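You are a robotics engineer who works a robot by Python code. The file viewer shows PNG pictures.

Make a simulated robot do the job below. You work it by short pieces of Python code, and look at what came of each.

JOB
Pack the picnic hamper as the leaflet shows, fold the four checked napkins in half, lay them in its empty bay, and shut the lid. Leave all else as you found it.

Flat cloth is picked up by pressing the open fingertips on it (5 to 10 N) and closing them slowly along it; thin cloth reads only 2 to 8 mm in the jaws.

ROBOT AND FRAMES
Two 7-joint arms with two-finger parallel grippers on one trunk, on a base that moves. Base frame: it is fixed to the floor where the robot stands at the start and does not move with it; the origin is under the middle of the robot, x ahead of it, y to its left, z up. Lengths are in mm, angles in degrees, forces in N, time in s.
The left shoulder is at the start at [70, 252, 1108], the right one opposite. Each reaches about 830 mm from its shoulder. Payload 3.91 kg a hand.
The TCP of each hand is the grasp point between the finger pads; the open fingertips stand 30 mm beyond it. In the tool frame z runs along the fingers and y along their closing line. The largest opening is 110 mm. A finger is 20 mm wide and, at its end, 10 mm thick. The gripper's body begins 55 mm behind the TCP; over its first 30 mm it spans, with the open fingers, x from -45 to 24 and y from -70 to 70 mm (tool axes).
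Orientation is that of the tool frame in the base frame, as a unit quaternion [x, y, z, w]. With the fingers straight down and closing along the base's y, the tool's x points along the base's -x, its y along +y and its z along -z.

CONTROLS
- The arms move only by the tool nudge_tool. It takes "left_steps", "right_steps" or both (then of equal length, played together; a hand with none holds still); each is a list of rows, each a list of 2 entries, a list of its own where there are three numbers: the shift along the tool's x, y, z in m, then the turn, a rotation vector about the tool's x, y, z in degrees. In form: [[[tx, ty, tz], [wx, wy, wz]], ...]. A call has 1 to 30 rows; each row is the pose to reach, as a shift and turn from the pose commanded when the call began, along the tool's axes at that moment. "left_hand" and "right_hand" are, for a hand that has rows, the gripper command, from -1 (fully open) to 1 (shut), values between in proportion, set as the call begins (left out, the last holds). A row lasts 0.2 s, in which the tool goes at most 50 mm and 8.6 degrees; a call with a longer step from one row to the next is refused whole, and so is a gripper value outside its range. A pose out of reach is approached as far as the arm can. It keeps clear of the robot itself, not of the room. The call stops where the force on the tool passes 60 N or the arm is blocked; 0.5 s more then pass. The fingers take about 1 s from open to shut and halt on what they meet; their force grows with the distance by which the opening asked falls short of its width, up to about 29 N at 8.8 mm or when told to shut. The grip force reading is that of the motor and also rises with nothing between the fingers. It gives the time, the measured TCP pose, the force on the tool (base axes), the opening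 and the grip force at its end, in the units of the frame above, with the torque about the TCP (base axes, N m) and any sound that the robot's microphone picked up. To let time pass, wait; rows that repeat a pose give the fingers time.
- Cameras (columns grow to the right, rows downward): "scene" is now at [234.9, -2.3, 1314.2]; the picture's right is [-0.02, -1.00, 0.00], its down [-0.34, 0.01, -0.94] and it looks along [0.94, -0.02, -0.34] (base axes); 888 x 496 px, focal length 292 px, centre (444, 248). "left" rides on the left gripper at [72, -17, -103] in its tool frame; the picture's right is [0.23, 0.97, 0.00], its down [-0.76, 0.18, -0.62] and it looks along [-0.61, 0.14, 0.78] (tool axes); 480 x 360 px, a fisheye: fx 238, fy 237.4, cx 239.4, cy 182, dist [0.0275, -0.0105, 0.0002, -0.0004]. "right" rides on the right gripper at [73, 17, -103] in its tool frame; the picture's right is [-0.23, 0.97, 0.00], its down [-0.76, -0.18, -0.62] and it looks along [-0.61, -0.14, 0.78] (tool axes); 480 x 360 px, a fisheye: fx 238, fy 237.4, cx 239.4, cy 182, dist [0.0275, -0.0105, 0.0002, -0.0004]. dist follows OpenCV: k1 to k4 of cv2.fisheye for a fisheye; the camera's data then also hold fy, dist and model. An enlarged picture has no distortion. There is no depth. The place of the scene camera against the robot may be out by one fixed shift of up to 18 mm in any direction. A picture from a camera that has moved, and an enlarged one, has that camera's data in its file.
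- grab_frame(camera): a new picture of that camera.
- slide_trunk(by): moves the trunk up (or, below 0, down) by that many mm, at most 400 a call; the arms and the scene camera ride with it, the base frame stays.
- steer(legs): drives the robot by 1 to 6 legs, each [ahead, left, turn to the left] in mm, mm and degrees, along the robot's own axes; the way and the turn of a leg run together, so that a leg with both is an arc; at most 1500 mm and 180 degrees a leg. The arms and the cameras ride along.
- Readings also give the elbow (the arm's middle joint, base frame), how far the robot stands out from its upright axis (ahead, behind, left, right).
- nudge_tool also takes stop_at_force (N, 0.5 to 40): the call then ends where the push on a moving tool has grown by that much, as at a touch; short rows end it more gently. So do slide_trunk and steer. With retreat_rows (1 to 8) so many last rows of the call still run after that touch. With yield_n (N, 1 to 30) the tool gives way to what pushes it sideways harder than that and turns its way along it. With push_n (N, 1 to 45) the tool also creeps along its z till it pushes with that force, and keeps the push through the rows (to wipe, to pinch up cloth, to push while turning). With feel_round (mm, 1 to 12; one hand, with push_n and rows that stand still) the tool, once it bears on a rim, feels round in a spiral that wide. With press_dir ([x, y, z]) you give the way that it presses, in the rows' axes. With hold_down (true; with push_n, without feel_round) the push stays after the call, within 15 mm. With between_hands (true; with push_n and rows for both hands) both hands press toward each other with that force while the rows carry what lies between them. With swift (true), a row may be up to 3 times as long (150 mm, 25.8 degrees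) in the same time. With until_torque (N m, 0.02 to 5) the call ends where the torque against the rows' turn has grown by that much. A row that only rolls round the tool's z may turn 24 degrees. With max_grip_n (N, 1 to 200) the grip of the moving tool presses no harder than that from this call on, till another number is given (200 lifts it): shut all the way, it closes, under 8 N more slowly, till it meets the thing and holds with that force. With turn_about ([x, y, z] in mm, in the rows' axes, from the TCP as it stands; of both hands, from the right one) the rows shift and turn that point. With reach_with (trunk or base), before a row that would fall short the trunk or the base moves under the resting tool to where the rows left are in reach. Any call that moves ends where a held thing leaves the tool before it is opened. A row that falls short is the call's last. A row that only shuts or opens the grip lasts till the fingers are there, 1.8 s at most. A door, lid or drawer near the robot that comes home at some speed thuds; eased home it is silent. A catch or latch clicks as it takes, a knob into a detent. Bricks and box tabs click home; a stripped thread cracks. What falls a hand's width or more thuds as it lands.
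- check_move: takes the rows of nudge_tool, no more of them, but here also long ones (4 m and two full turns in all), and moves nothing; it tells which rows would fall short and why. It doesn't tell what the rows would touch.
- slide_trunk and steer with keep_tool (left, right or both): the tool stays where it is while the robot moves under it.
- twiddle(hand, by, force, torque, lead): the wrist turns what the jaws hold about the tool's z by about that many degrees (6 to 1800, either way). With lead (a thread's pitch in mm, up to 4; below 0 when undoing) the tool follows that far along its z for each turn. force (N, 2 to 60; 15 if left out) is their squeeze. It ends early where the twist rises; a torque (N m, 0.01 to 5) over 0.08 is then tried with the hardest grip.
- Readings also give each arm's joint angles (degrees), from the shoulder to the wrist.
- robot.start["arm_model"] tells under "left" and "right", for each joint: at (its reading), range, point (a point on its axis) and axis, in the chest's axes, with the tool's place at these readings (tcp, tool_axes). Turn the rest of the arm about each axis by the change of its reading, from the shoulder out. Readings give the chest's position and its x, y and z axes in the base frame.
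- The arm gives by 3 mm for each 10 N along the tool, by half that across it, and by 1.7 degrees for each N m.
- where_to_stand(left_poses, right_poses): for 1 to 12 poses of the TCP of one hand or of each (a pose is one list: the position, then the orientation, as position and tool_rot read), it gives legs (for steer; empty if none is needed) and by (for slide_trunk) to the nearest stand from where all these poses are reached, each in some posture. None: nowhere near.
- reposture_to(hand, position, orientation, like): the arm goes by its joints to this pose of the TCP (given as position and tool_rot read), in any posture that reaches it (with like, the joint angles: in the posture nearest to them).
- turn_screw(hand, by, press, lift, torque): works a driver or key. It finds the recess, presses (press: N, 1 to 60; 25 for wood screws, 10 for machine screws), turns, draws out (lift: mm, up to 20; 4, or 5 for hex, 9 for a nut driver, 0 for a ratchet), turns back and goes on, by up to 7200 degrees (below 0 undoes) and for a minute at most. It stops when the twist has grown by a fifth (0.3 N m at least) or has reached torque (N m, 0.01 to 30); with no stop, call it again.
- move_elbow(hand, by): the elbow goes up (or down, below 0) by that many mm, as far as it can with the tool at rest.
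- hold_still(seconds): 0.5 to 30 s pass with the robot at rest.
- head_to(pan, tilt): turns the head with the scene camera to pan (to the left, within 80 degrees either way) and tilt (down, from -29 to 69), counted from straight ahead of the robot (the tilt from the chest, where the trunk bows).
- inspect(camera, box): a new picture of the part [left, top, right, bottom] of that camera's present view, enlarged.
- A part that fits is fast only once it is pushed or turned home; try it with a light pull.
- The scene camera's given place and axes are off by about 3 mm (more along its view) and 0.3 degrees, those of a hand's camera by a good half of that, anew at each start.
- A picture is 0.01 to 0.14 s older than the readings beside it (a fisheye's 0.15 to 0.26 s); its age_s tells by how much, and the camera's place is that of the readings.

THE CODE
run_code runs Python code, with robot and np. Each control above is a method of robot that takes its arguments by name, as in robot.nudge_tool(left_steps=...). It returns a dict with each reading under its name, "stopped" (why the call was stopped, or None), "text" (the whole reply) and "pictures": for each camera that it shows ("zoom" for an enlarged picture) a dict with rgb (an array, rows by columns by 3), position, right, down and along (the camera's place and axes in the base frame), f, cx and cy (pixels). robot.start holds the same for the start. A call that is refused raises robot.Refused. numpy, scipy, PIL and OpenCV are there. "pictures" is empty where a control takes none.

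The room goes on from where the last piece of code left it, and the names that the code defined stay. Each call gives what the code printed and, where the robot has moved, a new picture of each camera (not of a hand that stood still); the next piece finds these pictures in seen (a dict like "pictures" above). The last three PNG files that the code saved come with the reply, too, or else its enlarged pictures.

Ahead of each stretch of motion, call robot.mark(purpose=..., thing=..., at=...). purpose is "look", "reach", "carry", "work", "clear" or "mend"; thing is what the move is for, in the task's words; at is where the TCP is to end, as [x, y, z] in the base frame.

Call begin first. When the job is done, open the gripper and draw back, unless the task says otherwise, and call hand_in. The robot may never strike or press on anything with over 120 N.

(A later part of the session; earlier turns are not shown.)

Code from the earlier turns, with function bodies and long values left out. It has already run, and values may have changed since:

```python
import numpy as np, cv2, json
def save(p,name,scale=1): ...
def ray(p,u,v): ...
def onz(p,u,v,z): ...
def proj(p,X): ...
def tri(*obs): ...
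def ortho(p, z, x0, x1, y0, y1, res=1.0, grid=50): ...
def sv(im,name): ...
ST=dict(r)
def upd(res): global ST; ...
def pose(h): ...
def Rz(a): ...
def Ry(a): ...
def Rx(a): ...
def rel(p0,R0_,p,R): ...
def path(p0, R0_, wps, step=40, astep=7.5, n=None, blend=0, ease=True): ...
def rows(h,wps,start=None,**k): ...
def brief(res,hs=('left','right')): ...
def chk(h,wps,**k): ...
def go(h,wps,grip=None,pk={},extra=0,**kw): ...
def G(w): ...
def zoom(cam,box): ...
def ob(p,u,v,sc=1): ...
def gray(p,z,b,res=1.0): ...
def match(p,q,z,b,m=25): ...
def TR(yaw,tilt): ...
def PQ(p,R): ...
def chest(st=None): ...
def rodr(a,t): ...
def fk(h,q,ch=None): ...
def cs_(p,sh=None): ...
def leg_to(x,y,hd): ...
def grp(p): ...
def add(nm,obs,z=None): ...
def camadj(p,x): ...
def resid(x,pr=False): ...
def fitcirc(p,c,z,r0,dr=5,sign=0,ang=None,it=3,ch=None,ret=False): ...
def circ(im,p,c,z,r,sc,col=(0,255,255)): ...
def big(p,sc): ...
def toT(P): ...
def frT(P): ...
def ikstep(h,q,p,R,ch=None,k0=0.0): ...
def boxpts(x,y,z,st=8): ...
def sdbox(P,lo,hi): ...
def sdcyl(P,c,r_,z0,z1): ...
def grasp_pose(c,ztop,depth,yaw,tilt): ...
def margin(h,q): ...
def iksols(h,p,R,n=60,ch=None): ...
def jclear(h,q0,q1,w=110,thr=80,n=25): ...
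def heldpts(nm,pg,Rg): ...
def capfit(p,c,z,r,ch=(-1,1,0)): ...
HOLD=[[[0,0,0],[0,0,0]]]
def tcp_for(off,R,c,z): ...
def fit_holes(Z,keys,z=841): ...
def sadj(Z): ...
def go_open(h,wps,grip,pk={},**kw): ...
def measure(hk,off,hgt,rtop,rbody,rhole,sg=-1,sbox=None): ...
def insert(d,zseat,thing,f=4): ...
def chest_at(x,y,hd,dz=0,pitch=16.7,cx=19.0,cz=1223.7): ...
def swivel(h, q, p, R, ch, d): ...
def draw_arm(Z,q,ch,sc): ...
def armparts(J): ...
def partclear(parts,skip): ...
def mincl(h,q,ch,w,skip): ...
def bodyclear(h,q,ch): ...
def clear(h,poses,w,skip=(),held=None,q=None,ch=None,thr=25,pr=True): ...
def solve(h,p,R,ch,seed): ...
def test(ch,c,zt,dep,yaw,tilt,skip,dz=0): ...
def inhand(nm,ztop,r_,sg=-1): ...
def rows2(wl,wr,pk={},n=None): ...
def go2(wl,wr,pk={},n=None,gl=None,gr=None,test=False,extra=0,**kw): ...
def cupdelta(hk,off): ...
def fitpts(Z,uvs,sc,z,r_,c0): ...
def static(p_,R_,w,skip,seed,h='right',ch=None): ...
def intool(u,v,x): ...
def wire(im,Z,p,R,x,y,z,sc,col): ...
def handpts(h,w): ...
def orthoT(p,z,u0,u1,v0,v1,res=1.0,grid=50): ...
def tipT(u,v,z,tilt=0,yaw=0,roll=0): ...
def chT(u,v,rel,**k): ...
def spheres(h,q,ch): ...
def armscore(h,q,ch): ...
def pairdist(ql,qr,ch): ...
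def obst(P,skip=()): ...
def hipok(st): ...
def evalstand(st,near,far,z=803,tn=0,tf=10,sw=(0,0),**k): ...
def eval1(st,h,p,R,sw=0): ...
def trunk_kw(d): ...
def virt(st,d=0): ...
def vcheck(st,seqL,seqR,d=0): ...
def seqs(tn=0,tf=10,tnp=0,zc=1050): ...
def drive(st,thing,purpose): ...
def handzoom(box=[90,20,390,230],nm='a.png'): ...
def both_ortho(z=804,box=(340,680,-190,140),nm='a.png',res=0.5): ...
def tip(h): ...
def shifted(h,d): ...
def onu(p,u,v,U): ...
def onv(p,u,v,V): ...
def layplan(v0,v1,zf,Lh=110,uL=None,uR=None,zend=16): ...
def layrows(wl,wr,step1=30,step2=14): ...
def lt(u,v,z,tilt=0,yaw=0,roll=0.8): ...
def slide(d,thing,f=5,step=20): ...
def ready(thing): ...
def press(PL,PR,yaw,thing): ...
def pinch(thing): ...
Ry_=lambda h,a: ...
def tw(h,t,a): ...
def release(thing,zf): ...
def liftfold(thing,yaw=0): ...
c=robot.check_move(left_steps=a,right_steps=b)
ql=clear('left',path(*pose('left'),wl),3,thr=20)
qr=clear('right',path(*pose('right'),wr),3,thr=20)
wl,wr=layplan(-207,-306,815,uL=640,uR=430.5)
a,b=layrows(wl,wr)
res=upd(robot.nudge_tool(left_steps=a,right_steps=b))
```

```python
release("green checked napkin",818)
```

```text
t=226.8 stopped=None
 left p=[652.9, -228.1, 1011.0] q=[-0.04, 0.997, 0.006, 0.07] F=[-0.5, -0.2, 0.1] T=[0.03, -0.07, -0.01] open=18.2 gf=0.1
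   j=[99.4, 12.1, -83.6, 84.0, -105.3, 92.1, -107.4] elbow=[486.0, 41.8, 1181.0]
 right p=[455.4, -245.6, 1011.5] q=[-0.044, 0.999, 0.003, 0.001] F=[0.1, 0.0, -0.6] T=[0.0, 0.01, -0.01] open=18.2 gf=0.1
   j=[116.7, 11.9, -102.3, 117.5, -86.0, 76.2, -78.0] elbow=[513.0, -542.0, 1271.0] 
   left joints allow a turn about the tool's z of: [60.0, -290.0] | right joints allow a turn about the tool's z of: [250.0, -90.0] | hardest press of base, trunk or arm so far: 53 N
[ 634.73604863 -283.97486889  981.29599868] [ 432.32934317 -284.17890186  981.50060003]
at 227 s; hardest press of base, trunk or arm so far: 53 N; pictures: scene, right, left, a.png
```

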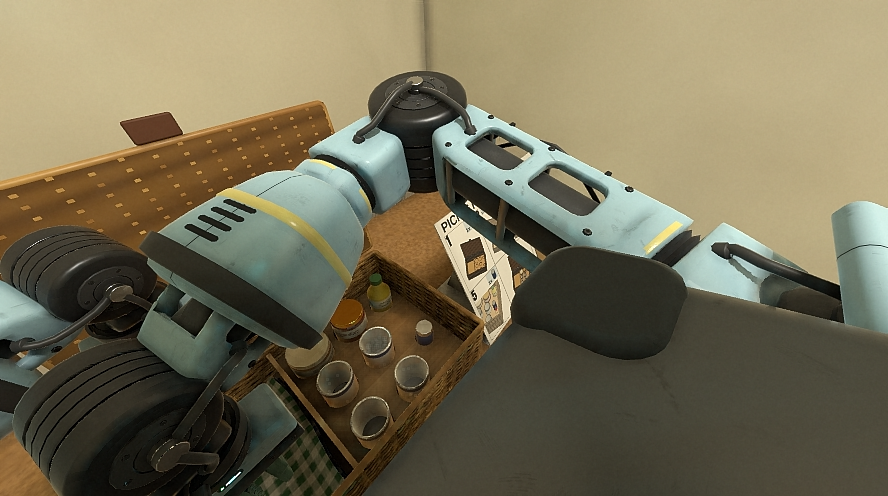

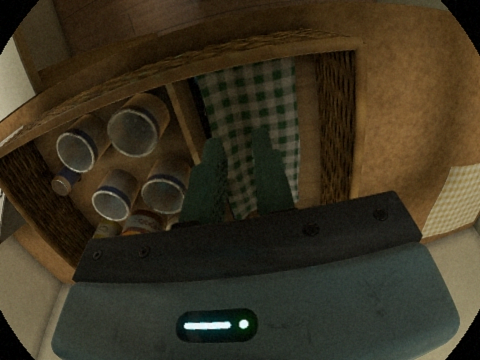

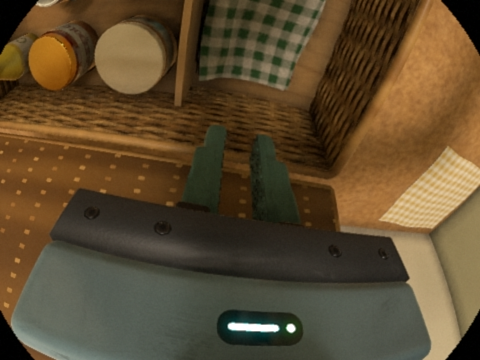

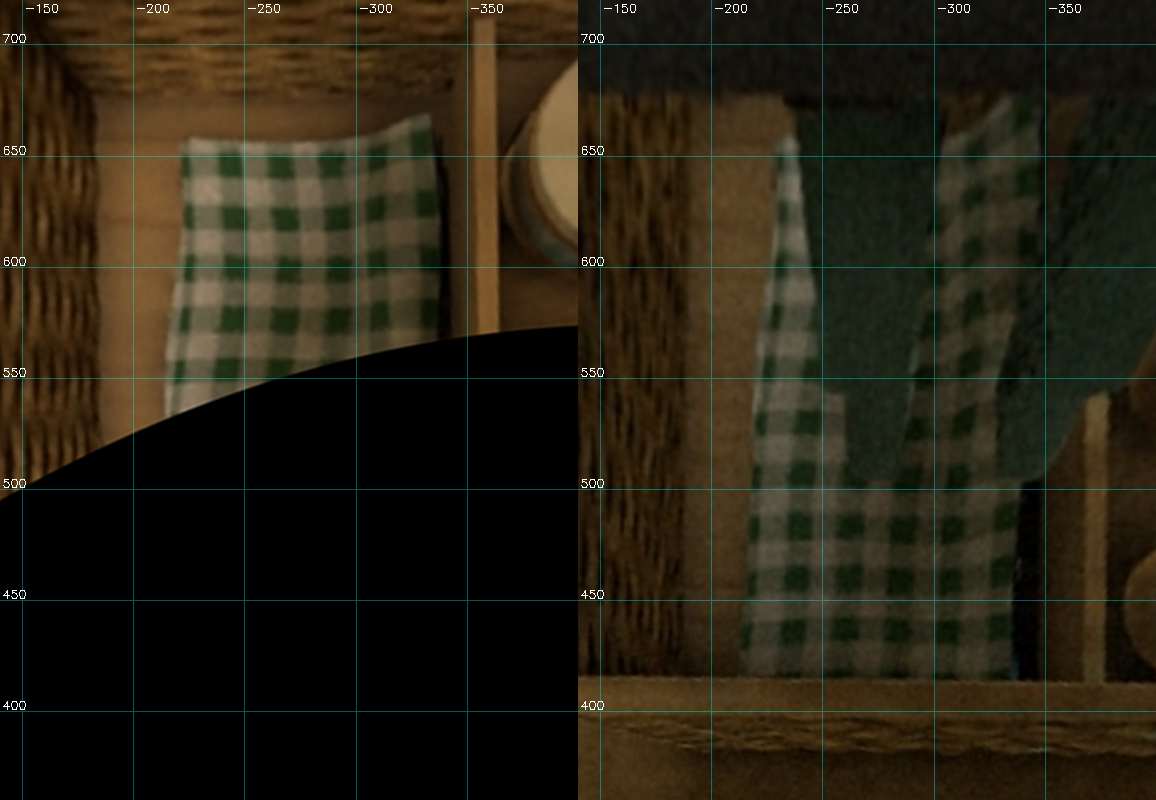

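```python
both_ortho(803,(560,960,-100,420),'a.png',0.8)
for (u,v) in [(705,180),(700,175)]:
  for tilt in (2,8,14):
    w=[lt(625,-150,995,6),lt(u-15,v-50,920,tilt),lt(u,v,850,tilt),lt(u,v,811,tilt)]
    print(u,v,tilt); q=clear('left',path(*pose('left'),w,blend=25),60,thr=60)
    q=clear('left',path(*w[-1],[lt(u-272,v-272,805,tilt)]),60,q=q,thr=40)
w=[lt(625,-150,995,6),lt(690,130,920,8),lt(705,180,850,8),lt(705,180,811,8)]
chk('left',w,blend=25,step=42);
```

```text
705 180 2
15 rows; ik err 6.0 margin 1 (7, 13) q [89, 46, -95, 51, -90, 67, -171] elbow [388.0, 216.0, 1142.0] {'fing/table': (8, 14), 'body/lid': (40, 4), 'fing/hL': (42, 1), 'fing/lid': (48, 0), 'fing/hB': (52, 0), 'wrist/lid': (59, 0)}
11 rows; ik err 0.1 margin 5 (7, 0) q [83, 49, -104, 127, -124, 76, -93] elbow [364.0, 229.0, 1118.0] {'fing/table': (2, 9), 'body/hL': (25, 10), 'body/hF': (29, 10), 'wrist/hL': (32, 10), 'fing/hL': (35, 10)}
705 180 8
15 rows; ik err 0.2 margin 3 (7, 14) q [82, 50, -83, 58, -100, 65, -169] elbow [363.0, 232.0, 1126.0] {'fing/table': (7, 14), 'body/lid': (41, 4), 'fing/hL': (42, 1), 'fing/lid': (48, 0), 'fing/hB': (52, 0), 'wrist/lid': (59, 0)}
11 rows; ik err 0.2 margin 9 (7, 0) q [70, 51, -93, 131, -136, 83, -94] elbow [333.0, 234.0, 1081.0] {'fing/table': (1, 9), 'body/hL': (25, 10), 'body/hF': (25, 10), 'wrist/hL': (32, 10), 'fing/hL': (35, 10), 'wrist/hF': (35, 10), 'fing/hF': (39, 10)}
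705 180 14
15 rows; ik err 0.2 margin 8 (7, 14) q [81, 54, -83, 66, -103, 58, -164] elbow [343.0, 248.0, 1128.0] {'fing/table': (6, 14), 'fing/hL': (42, 1), 'body/lid': (43, 4), 'fing/lid': (48, 0), 'fing/hB': (52, 0), 'wrist/lid': (59, 0)}
11 rows; ik err 0.2 margin 10 (4, 10) q [68, 52, -93, 134, -145, 84, -91] elbow [324.0, 236.0, 1073.0] {'fing/table': (0, 10), 'body/hL': (25, 10), 'body/hF': (25, 10), 'wrist/hL': (32, 10), 'wrist/hF': (32, 10), 'fing/hL': (35, 10), 'fing/hF': (36, 10)}
700 175 2
15 rows; ik err 0.2 margin 0 (7, 14) q [84, 46, -83, 52, -98, 71, -172] elbow [381.0, 216.0, 1124.0] {'fing/table': (8, 14), 'body/lid': (41, 4), 'fing/hL': (42, 1), 'fing/lid': (48, 0), 'fing/hB': (52, 0), 'wrist/lid': (59, 0)}
11 rows; ik err 0.1 margin 6 (7, 0) q [72, 50, -92, 128, -127, 83, -96] elbow [344.0, 228.0, 1084.0] {'fing/table': (2, 9), 'body/hL': (20, 10), 'body/hF': (22, 10), 'wrist/hL': (27, 10), 'fing/hL': (30, 10), 'wrist/hF': (34, 10), 'fing/hF': (38, 10)}
700 175 8
15 rows; ik err 0.2 margin 5 (7, 14) q [82, 51, -83, 61, -100, 64, -167] elbow [359.0, 236.0, 1127.0] {'fing/table': (7, 14), 'fing/hL': (42, 1), 'body/lid': (42, 4), 'fing/lid': (48, 0), 'fing/hB': (52, 0), 'wrist/lid': (59, 0)}
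11 rows; ik err 0.2 margin 11 (7, 0) q [70, 50, -93, 131, -136, 83, -93] elbow [335.0, 231.0, 1078.0] {'fing/table': (1, 9), 'body/hL': (20, 10), 'body/hF': (20, 10), 'wrist/hL': (27, 10), 'wrist/hF': (29, 10), 'fing/hL': (30, 10), 'fing/hF': (32, 10)}
700 175 14
15 rows; ik err 0.2 margin 10 (7, 14) q [81, 55, -84, 68, -103, 58, -162] elbow [340.0, 251.0, 1129.0] {'fing/table': (6, 14), 'fing/hL': (42, 1), 'body/lid': (44, 4), 'fing/lid': (48, 0), 'fing/hB': (52, 0), 'wrist/lid': (59, 0)}
11 rows; ik err 0.2 margin 10 (4, 10) q [67, 51, -93, 134, -146, 85, -90] elbow [326.0, 232.0, 1070.0] {'fing/table': (0, 10), 'body/hL': (20, 10), 'body/hF': (20, 10), 'wrist/hL': (27, 10), 'wrist/hF': (27, 10), 'fing/hL': (30, 10), 'fing/hF': (30, 10)}
15 rows: every row is in reach
at 227 s; hardest press of base, trunk or arm so far: 53 N; pictures: scene, a.png
```

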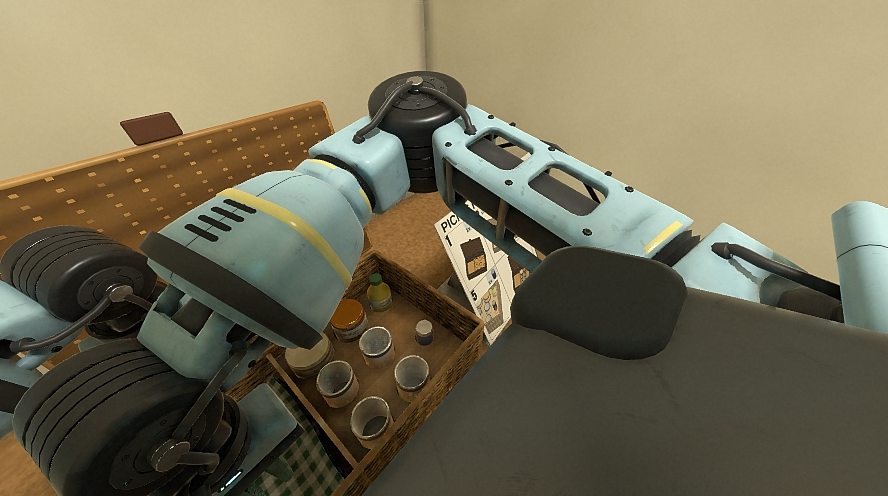

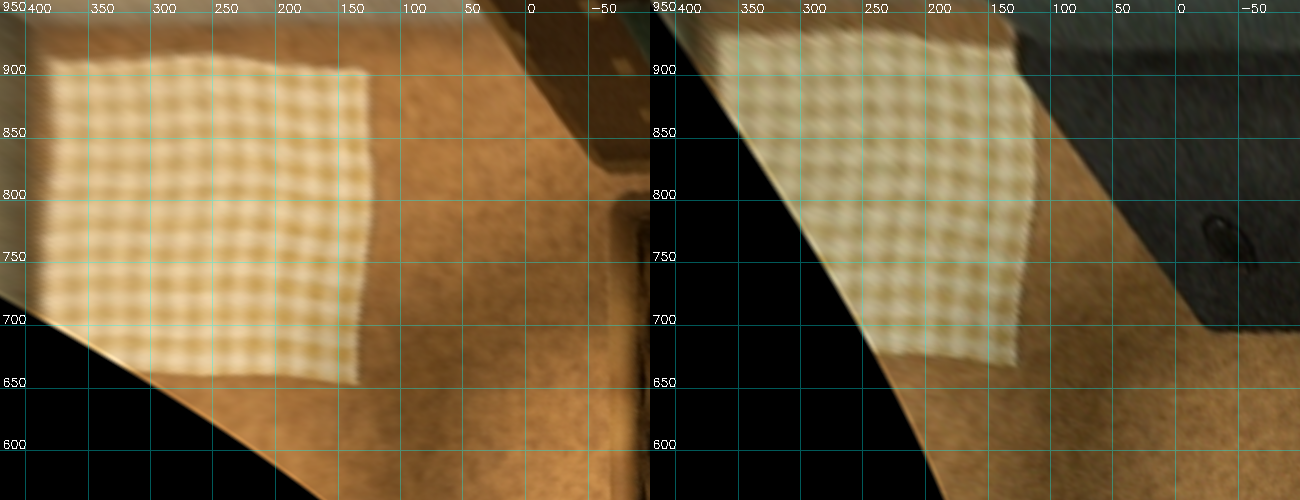

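```python
qr0=np.array(ST['right_joint angles'])
for yaw in (10,18,25):
  for tilt in (4,8):
    u,v=708,186
    w=[lt(625,-150,995,6,yaw*0.3),lt(u-15,v-50,920,tilt,yaw),lt(u,v,850,tilt,yaw),lt(u,v,811,tilt,yaw)]
    print(yaw,tilt); q=clear('left',path(*pose('left'),w,blend=25),60,thr=40)
    q=clear('left',path(*w[-1],[lt(u-270,v-268,805,tilt,yaw)]),60,q=q,thr=40); print(pairdist(q,qr0,chest()))
    R=w[-1][1]; print('y axis z',R.apply([0,1,0])[2])
```

```text
10 4
15 rows; ik err 0.2 margin 8 (7, 14) q [83, 46, -82, 50, -99, 69, -164] elbow [382.0, 214.0, 1123.0] {'fing/table': (8, 14), 'body/lid': (38, 4)}
11 rows; ik err 0.1 margin 15 (7, 0) q [72, 52, -92, 128, -129, 82, -88] elbow [335.0, 237.0, 1088.0] {'fing/table': (2, 10), 'body/hL': (30, 10), 'body/hF': (39, 10)}
108.45099018070863
y axis z 0.013962180339145275
10 8
15 rows; ik err 0.2 margin 13 (7, 14) q [83, 49, -83, 56, -101, 65, -159] elbow [367.0, 229.0, 1125.0] {'fing/table': (7, 14), 'body/lid': (39, 4)}
11 rows; ik err 0.1 margin 14 (4, 10) q [71, 52, -92, 130, -135, 83, -85] elbow [332.0, 237.0, 1084.0] {'fing/table': (1, 9), 'body/hL': (29, 10), 'body/hF': (33, 10), 'wrist/hL': (39, 10)}
106.75634222088652
y axis z 0.013962180339145272
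18 4
15 rows; ik err 0.2 margin 17 (7, 14) q [83, 46, -82, 50, -99, 70, -155] elbow [383.0, 213.0, 1123.0] {'fing/table': (8, 14), 'body/lid': (36, 4)}
11 rows; ik err 0.1 margin 16 (4, 10) q [72, 51, -91, 128, -129, 83, -80] elbow [336.0, 235.0, 1087.0] {'fing/table': (2, 10), 'body/hL': (28, 10), 'cam/hL': (31, 10), 'cam/hF': (31, 10), 'wrist/hL': (39, 10)}
106.67042474387105
y axis z 0.013962180339145274
18 8
15 rows; ik err 0.2 margin 21 (6, 2) q [83, 49, -83, 57, -102, 66, -151] elbow [369.0, 227.0, 1125.0] {'fing/table': (7, 14), 'body/lid': (37, 4)}
11 rows; ik err 0.1 margin 14 (4, 10) q [71, 51, -92, 130, -134, 85, -77] elbow [335.0, 234.0, 1082.0] {'fing/table': (1, 9), 'body/hL': (25, 10), 'cam/hL': (31, 10), 'cam/hF': (31, 10), 'body/hF': (35, 10), 'wrist/hL': (36, 10)}
103.17232709411442
y axis z 0.013962180339145272
25 4
15 rows; ik err 0.2 margin 20 (6, 3) q [83, 45, -82, 49, -100, 70, -148] elbow [384.0, 212.0, 1123.0] {'fing/table': (8, 14), 'body/lid': (36, 4)}
11 rows; ik err 0.1 margin 16 (4, 10) q [72, 51, -91, 128, -128, 84, -73] elbow [337.0, 234.0, 1085.0] {'fing/table': (2, 10), 'cam/hL': (20, 10), 'cam/hF': (20, 10), 'body/hL': (27, 10), 'wrist/hL': (38, 10)}
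105.22891654368416
y axis z 0.013962180339145279
25 8
15 rows; ik err 0.2 margin 20 (6, 3) q [83, 48, -83, 56, -103, 67, -143] elbow [371.0, 225.0, 1124.0] {'fing/table': (7, 14), 'body/lid': (36, 4)}
11 rows; ik err 0.1 margin 15 (4, 10) q [71, 50, -92, 129, -134, 86, -70] elbow [338.0, 231.0, 1081.0] {'fing/table': (1, 9), 'cam/hL': (20, 10), 'cam/hF': (20, 10), 'body/hL': (23, 10), 'wrist/hL': (34, 10), 'fing/hL': (39, 10), 'wrist/hF': (39, 10)}
100.24784779150079
y axis z 0.013962180339145265
at 227 s; hardest press of base, trunk or arm so far: 53 N; pictures: none, as the robot has not moved
```

```python
u,v,yaw,tilt=708,186,15,5
w=[lt(625,-150,995,6,4),lt(u-15,v-50,920,tilt,yaw,0.6),lt(u,v,850,tilt,yaw,0.6),lt(u,v,812,tilt,yaw,0.6)]
q=clear('left',path(*pose('left'),w,blend=25,step=42),60,thr=40)
c=chk('left',w,blend=25,step=42)
if 'every row' in c['text']:
    robot.mark(purpose="reach",thing="yellow checked napkin",at=[float(x) for x in w[-1][0]])
    go('left',w,grip=G(60),pk=dict(blend=25,step=42)); print(tip('left'))
    both_ortho(803,(560,960,-100,420),'a.png',0.8)
```

```text
15 rows; ik err 0.2 margin 15 (7, 14) q [83, 47, -82, 52, -100, 69, -157] elbow [378.0, 218.0, 1124.0] {'fing/table': (9, 14), 'body/lid': (37, 4)}
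15 rows: every row is in reach
t=230.2 stopped=None
 left p=[686.0, 246.0, 842.1] q=[-0.175, 0.984, 0.012, 0.043] F=[-0.1, -0.3, 0.2] T=[0.04, -0.01, 0.0] open=60.5 gf=0.0
   j=[82.3, 46.8, -80.1, 51.9, -100.7, 69.2, -157.1] elbow=[376.0, 218.8, 1122.0] 
   left joints allow a turn about the tool's z of: [10.0, -330.0] | hardest press of base, trunk or arm so far: 53 N
[707.33232626 186.21951427 812.21947558]
at 230 s; hardest press of base, trunk or arm so far: 53 N; pictures: scene, left, a.png
```

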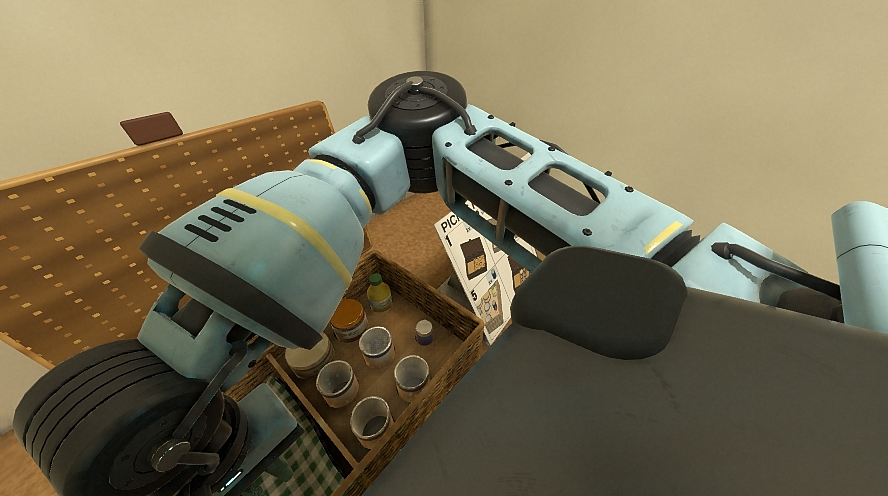

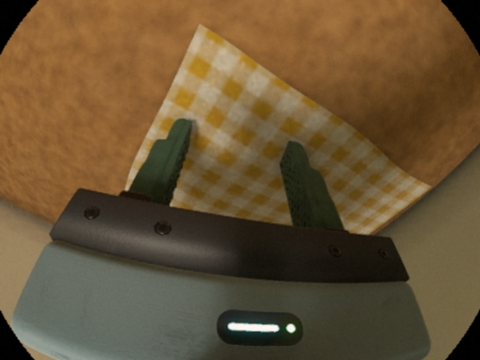

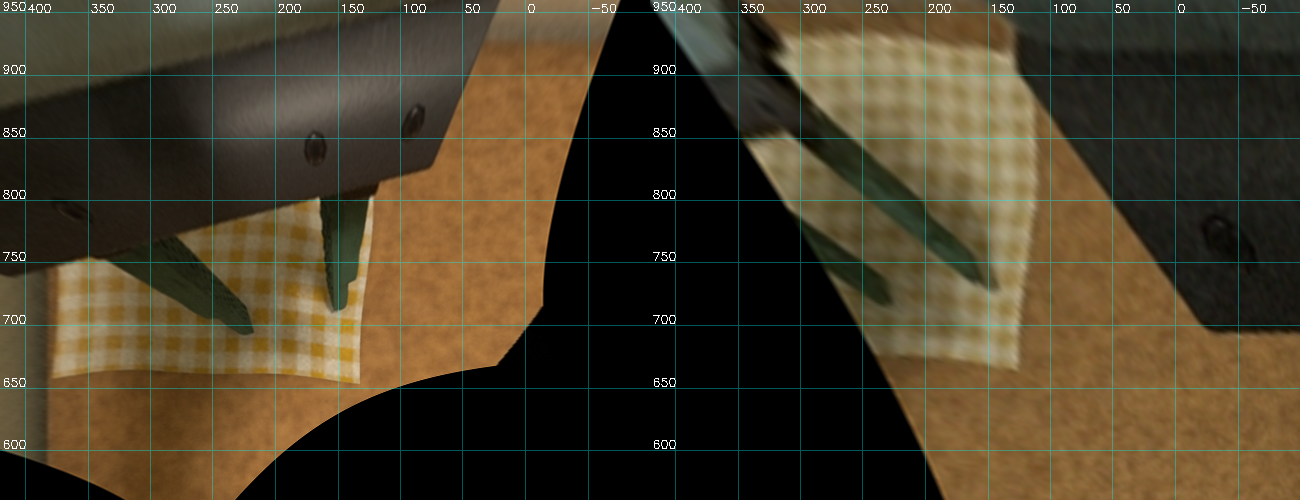

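```python
p,R=pose('left'); d=(-274,-268)
rw=HOLD*5+rows('left',[(p+frT([d[0],d[1],0]),R)],step=20); print(len(rw))
c=robot.check_move(left_steps=rw); print(c['text'])
if 'every row' in c['text']:
    robot.mark(purpose="work",thing="yellow checked napkin",at=[float(x) for x in p+frT([d[0],d[1],-10])])
    res=upd(robot.nudge_tool(left_steps=rw,push_n=5)); brief(res,('left',)); print(tip('left'))
    both_ortho(803,(340,700,-190,160),'a.png',0.5)
```

```text
26
every row is in reach
t=235.8 stopped=None
 left p=[437.7, -43.7, 831.2] q=[-0.175, 0.983, 0.012, 0.046] F=[1.6, 1.4, 9.0] T=[0.1, 0.04, 0.0] open=60.5 gf=0.0
   j=[67.5, 51.8, -88.1, 128.8, -132.3, 84.2, -83.1] elbow=[325.1, 236.0, 1075.0] 
   left joints allow a turn about the tool's z of: [110.0, -300.0] | hardest press of base, trunk or arm so far: 53 N
[434.9089467  -80.72023275 801.3357121 ]
at 236 s; hardest press of base, trunk or arm so far: 53 N; pictures: scene, left, a.png
```

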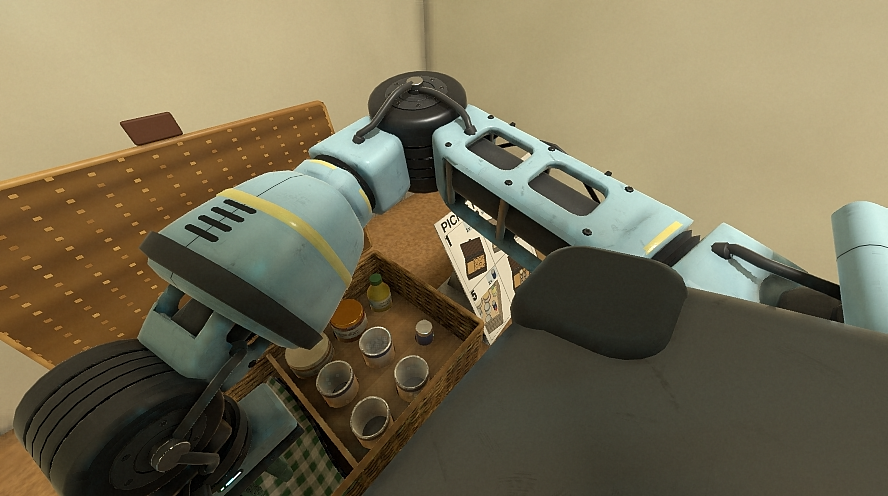

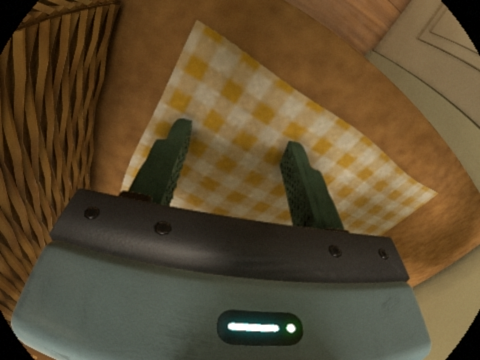

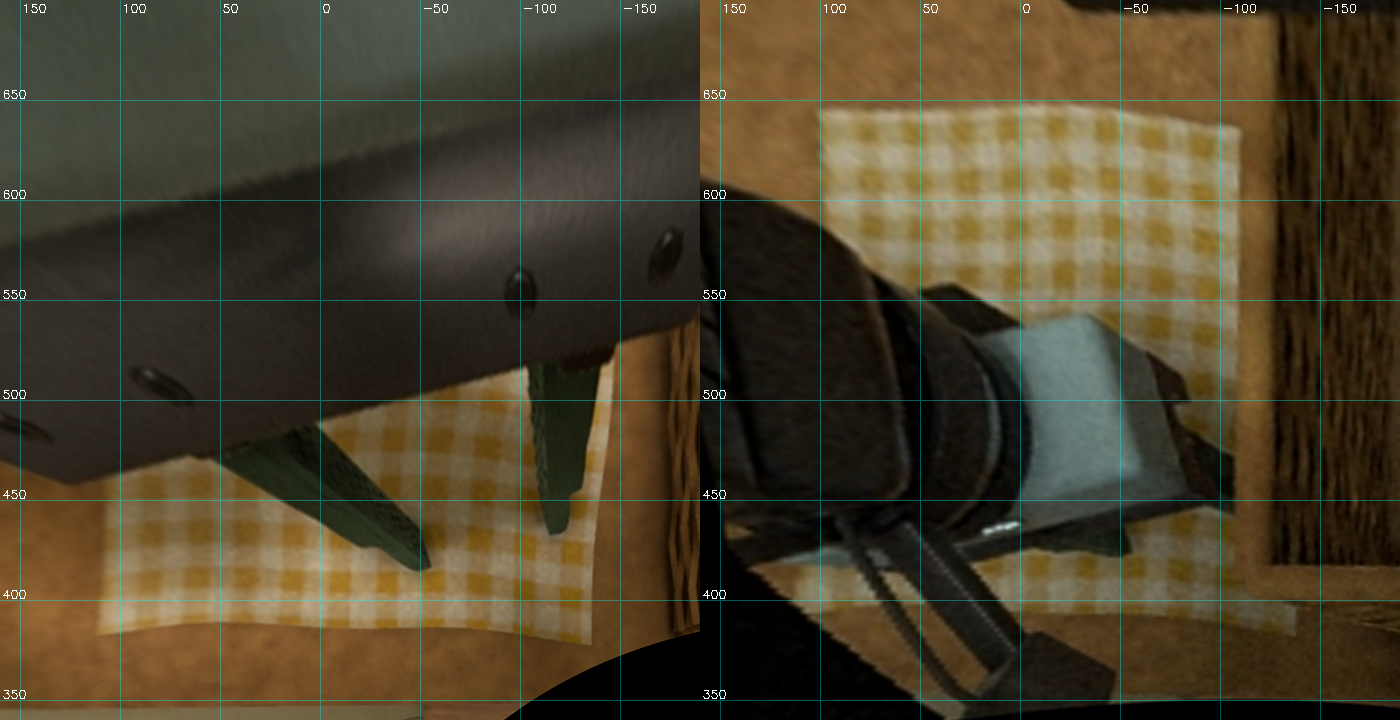

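```python
wl=[shifted('left',[0,3,30]),lt(600,-30,930,8)]; wr=[tipT(408,-195,980,0)]
pl=path(*pose('left'),wl,blend=15,step=35); pr=path(*pose('right'),wr,n=len(pl))
ds=[pairdist(clear('left',pl[:i+1],60,pr=False),clear('right',pr[:i+1],46,pr=False),chest()) for i in range(len(pl))]; print(np.round(ds))
if min(ds)>40: ready("yellow checked napkin")
```

```text
[97. 85. 77. 73. 78. 82. 80. 83.]
7 rows; ik err 0.1 margin 13 (4, 0) q [87, 53, -78, 109, -109, 87, -122] elbow [360.0, 242.0, 1150.0] {'fing/table': (20, 0)}
4 rows; ik err 0.2 margin 19 (2, 3) q [116, -4, -100, 106, -84, 77, -73] elbow [507.0, -448.0, 1266.0] {}
83.12616085300765
7 every row is in reach
t=237.9 stopped=None
 left p=[596.5, 21.1, 954.5] q=[-0.042, 0.997, 0.009, 0.067] F=[-0.4, -0.2, 0.1] T=[0.02, -0.03, -0.02] open=60.5 gf=0.1
   j=[85.9, 52.4, -77.1, 108.9, -109.7, 87.0, -122.9] elbow=[360.1, 241.0, 1145.9]
 right p=[424.3, -158.1, 1009.8] q=[-0.044, 0.999, -0.001, -0.003] F=[0.0, 0.0, -0.6] T=[0.0, 0.0, -0.01] open=46.1 gf=0.0
   j=[115.5, -4.2, -100.3, 105.8, -83.9, 77.1, -73.6] elbow=[506.9, -448.0, 1266.0] 
   left joints allow a turn about the tool's z of: [50.0, -310.0] | right joints allow a turn about the tool's z of: [250.0, -90.0] | hardest press of base, trunk or arm so far: 53 N
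t=242.3 stopped=None
 left p=[596.3, 20.4, 954.5] q=[-0.041, 0.997, 0.011, 0.065] F=[-0.1, -0.2, -0.2] T=[0.03, 0.0, 0.0] open=60.5 gf=0.0
   j=[88.2, 25.8, -79.8, 99.7, -113.4, 93.3, -107.0] elbow=[434.0, 291.0, 1126.0]
 right p=[407.6, 14.5, 1010.2] q=[-0.045, 0.999, -0.001, -0.003] F=[0.3, 0.0, -0.5] T=[0.0, 0.04, -0.01] open=46.1 gf=0.0
   j=[115.5, -4.2, -100.3, 105.9, -83.9, 77.1, -73.5] elbow=[490.9, -275.2, 1266.0] 
   hardest press of base, trunk or arm so far: 53 N
stand [ 111.1 -105.8    0. ] -1.9 [599.72656783 -31.17033645 924.76075061] [407.1303477  -21.1321998  980.20059998] [ 457.71082011  252.06706479 1126.        ]
at 242 s; hardest press of base, trunk or arm so far: 53 N; pictures: scene, right, left, a.png
```

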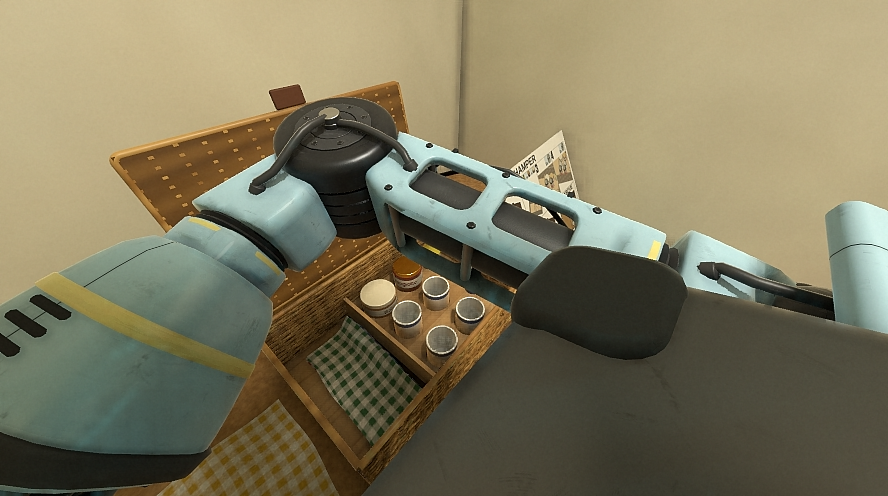

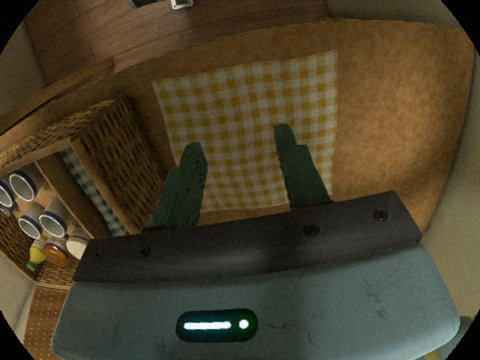

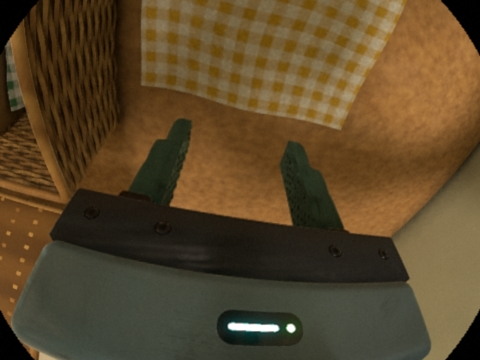

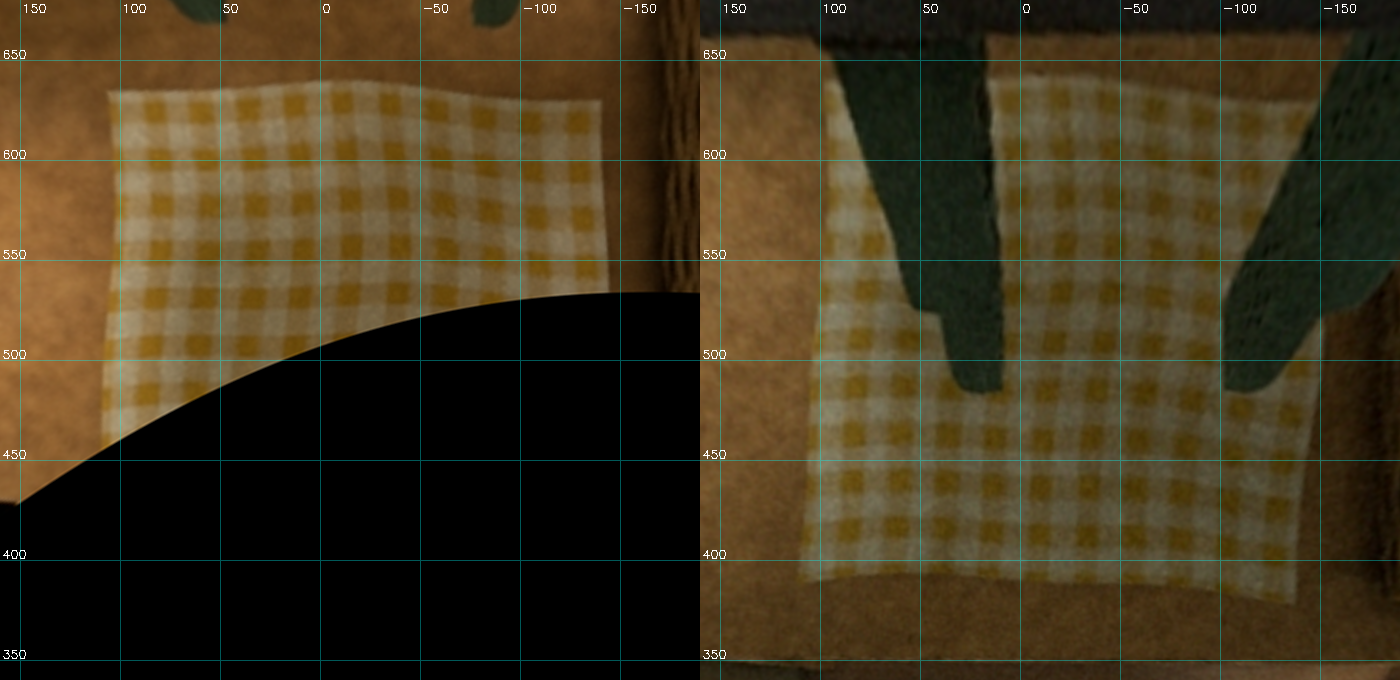

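```python
def press(PL,PR,yaw,thing):
    wl=[lt(*PL,810,8,yaw,0.55)];wr=[tipT(*PR,811,0,yaw,0.2)]
    ql=clear('left',path(*pose('left'),wl),46,thr=40);qr=clear('right',path(*pose('right'),wr),46,thr=40);print(pairdist(ql,qr,chest()))
    if not go2(wl,wr,test=True): return False
    robot.mark(purpose="reach",thing=thing+", both ends of its midline",at=list(wr[0][0]))
    go2(wl,wr,dict(step=42),gl=G(46))
    res=upd(robot.nudge_tool(left_steps=HOLD*5,right_steps=HOLD*5,push_n=7)); brief(res); print(tip('left'),tip('right'))
    both_ortho(803,(340,680,-190,160),'a.png',0.5); return True
press((619,-18),(409,-14),-1,"yellow checked napkin")
```

```text
4 rows; ik err 0.1 margin 24 (6, 0) q [80, 25, -85, 88, -122, 80, -114] elbow [417.0, 284.0, 1079.0] {'fing/table': (6, 3)}
6 rows; ik err 0.2 margin 13 (2, 5) q [99, -10, -117, 95, -100, 65, -72] elbow [483.0, -247.0, 1166.0] {'fing/table': (9, 5)}
45.206902721374234
6 every row is in reach
t=243.9 stopped=None
 left p=[613.9, 35.2, 839.7] q=[-0.037, 0.997, 0.007, 0.067] F=[-0.2, -0.2, 0.2] T=[0.02, -0.02, 0.01] open=46.4 gf=0.0
   j=[79.7, 24.7, -85.4, 88.2, -121.4, 79.8, -113.6] elbow=[417.7, 284.2, 1079.9]
 right p=[408.8, 21.2, 840.8] q=[-0.033, 0.999, 0.002, 0.002] F=[0.3, 0.1, -0.4] T=[-0.01, 0.05, -0.01] open=46.1 gf=0.0
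   j=[98.8, -9.5, -116.8, 94.9, -100.9, 65.4, -72.1] elbow=[483.1, -248.0, 1163.0] 
   left joints allow a turn about the tool's z of: [60.0, -310.0] | right joints allow a turn about the tool's z of: [280.0, -100.0] | hardest press of base, trunk or arm so far: 53 N
t=245.0 stopped=None
 left p=[615.1, 35.2, 831.1] q=[-0.037, 0.997, 0.007, 0.067] F=[-2.6, -0.3, 9.7] T=[0.17, 0.14, 0.03] open=46.4 gf=0.1
   j=[79.1, 24.2, -85.8, 86.5, -121.9, 78.7, -114.2] elbow=[417.1, 281.0, 1076.0]
 right p=[409.0, 21.5, 834.1] q=[-0.033, 0.999, 0.002, 0.003] F=[0.7, -1.0, 7.0] T=[-0.05, 0.05, 0.0] open=46.1 gf=0.1
   j=[98.0, -9.8, -117.4, 93.9, -101.4, 64.9, -72.4] elbow=[481.0, -247.1, 1159.0] 
   left joints allow a turn about the tool's z of: [60.0, -310.0] | right joints allow a turn about the tool's z of: [280.0, -100.0] | hardest press of base, trunk or arm so far: 53 N
[619.85424606 -18.32606575 801.37230287] [409.50380386 -14.1184     804.1007807 ]
at 245 s; hardest press of base, trunk or arm so far: 53 N; pictures: scene, right, left, a.png
```

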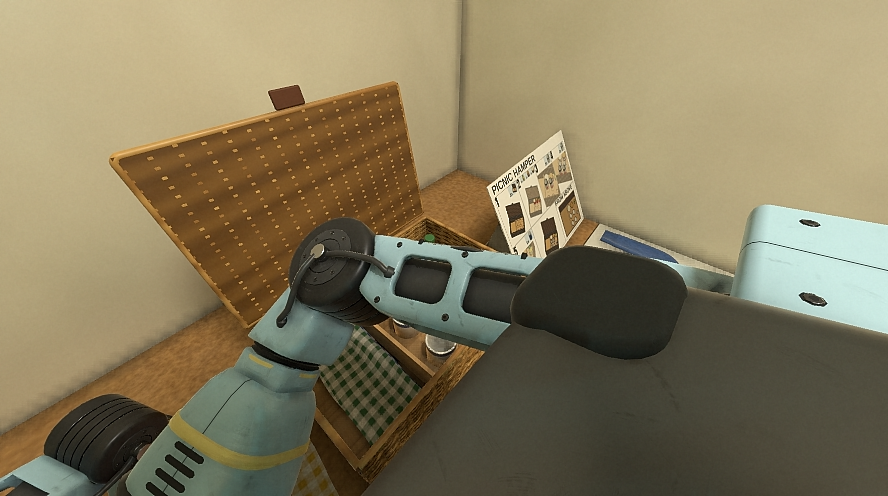

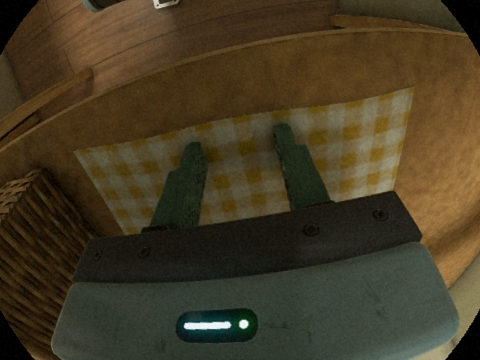

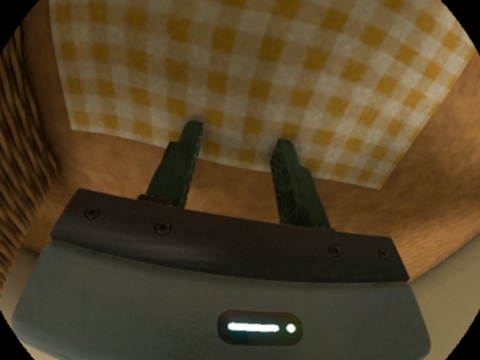

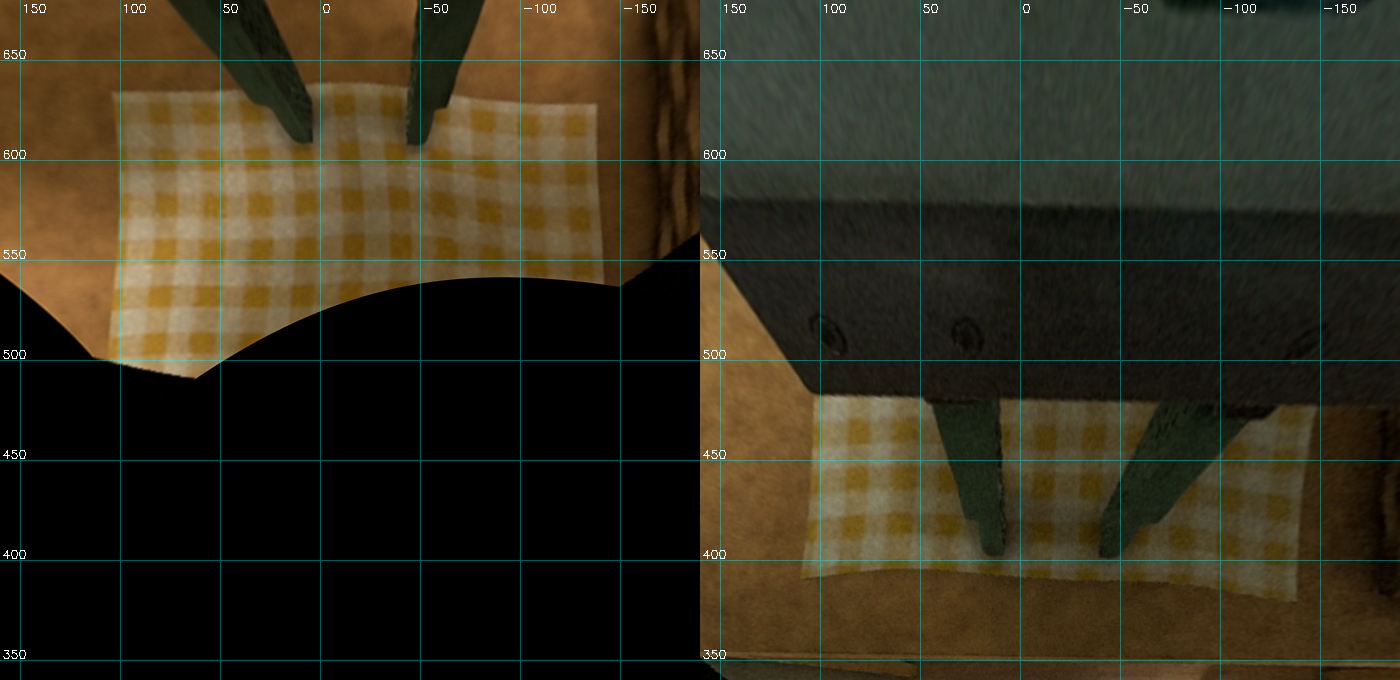

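```python
robot.mark(purpose="work",thing="yellow checked napkin, pinch",at=[float(x) for x in ST['right_position']])
a=[[[0,0,0],[-0.22,0,0]]]*4
res=upd(robot.nudge_tool(left_steps=a,right_steps=HOLD*4,push_n=7,left_hand=1,right_hand=1,max_grip_n=7.5)); brief(res)
both_ortho(804,(340,680,-190,160),'a.png',0.5); print(tip('left'),tip('right'))
```

```text
t=246.3 stopped=None
 left p=[615.4, 35.1, 831.1] q=[-0.035, 0.997, 0.007, 0.069] F=[-1.1, -0.5, 6.6] T=[0.12, 0.03, 0.01] open=29.9 gf=1.2
   j=[79.2, 24.2, -85.9, 86.7, -122.1, 78.7, -114.2] elbow=[417.1, 281.0, 1076.0]
 right p=[408.7, 22.0, 834.1] q=[-0.033, 0.999, 0.002, 0.002] F=[0.6, 1.2, 7.1] T=[0.02, -0.04, 0.0] open=30.4 gf=0.4
   j=[98.0, -9.8, -117.3, 93.9, -101.3, 65.0, -72.5] elbow=[480.9, -247.0, 1158.1] 
   left joints allow a turn about the tool's z of: [60.0, -310.0] | right joints allow a turn about the tool's z of: [280.0, -100.0] | hardest press of base, trunk or arm so far: 53 N
[620.26355506 -18.46618505 801.3885873 ] [409.18858571 -13.59090079 804.10048043]
at 247 s; hardest press of base, trunk or arm so far: 53 N; pictures: scene, right, left, a.png
```

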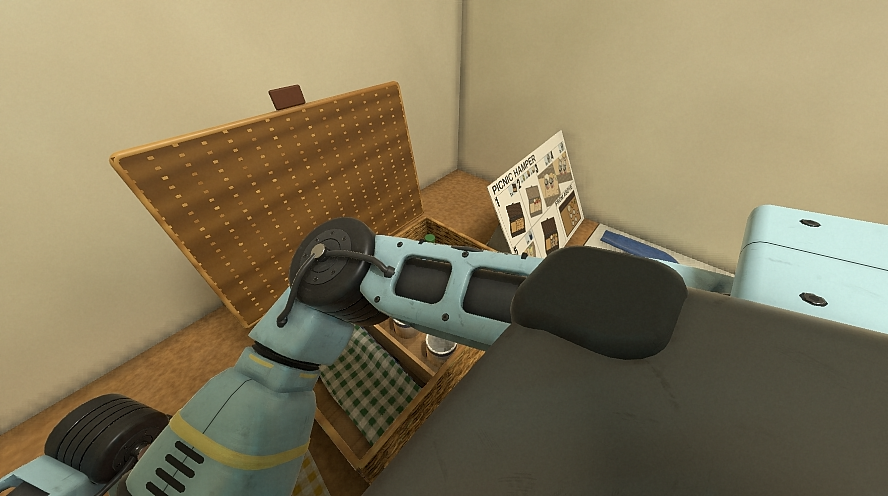

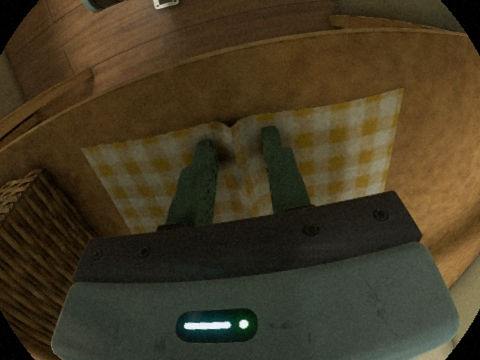

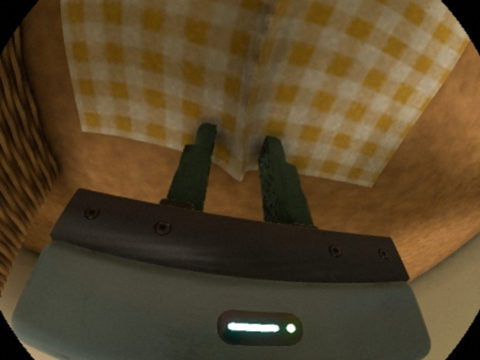

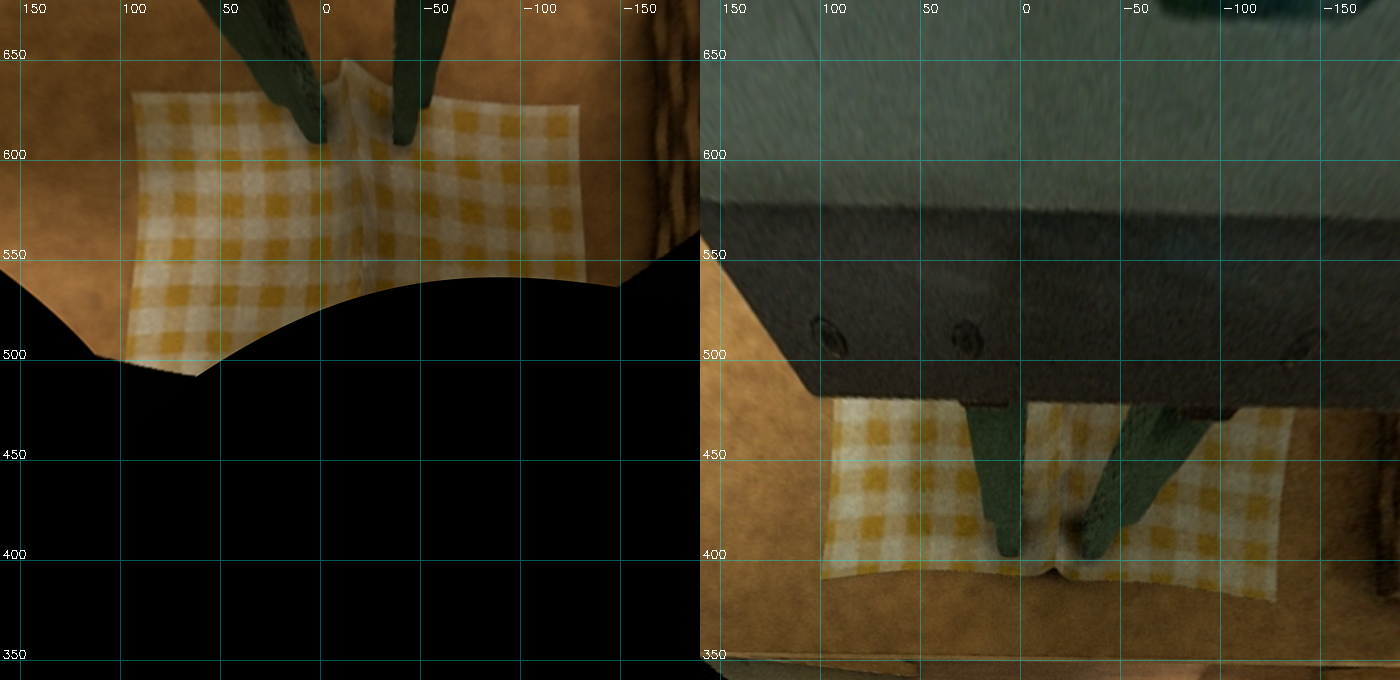

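```python
pinch("yellow checked napkin"); print(tip('left'),tip('right'))
```

```text
t=247.8 stopped=None
 left p=[615.7, 35.2, 831.1] q=[-0.036, 0.997, 0.008, 0.069] F=[-0.9, -0.1, 6.4] T=[0.05, 0.05, -0.01] open=10.1 gf=2.0
   j=[79.2, 24.2, -85.8, 86.7, -122.0, 78.7, -114.2] elbow=[417.1, 281.0, 1076.0]
 right p=[408.7, 22.0, 834.1] q=[-0.033, 0.999, 0.003, 0.002] F=[1.9, 0.1, 7.0] T=[-0.03, 0.07, -0.01] open=11.0 gf=1.8
   j=[98.0, -9.8, -117.3, 94.0, -101.5, 65.0, -72.3] elbow=[480.9, -247.0, 1158.1] 
   left joints allow a turn about the tool's z of: [60.0, -310.0] | right joints allow a turn about the tool's z of: [280.0, -100.0] | hardest press of base, trunk or arm so far: 53 N
[620.57377643 -18.3287966  801.38946237] [409.19183964 -13.53096311 804.1007807 ]
at 248 s; hardest press of base, trunk or arm so far: 53 N; pictures: scene, right, left, a.png
```

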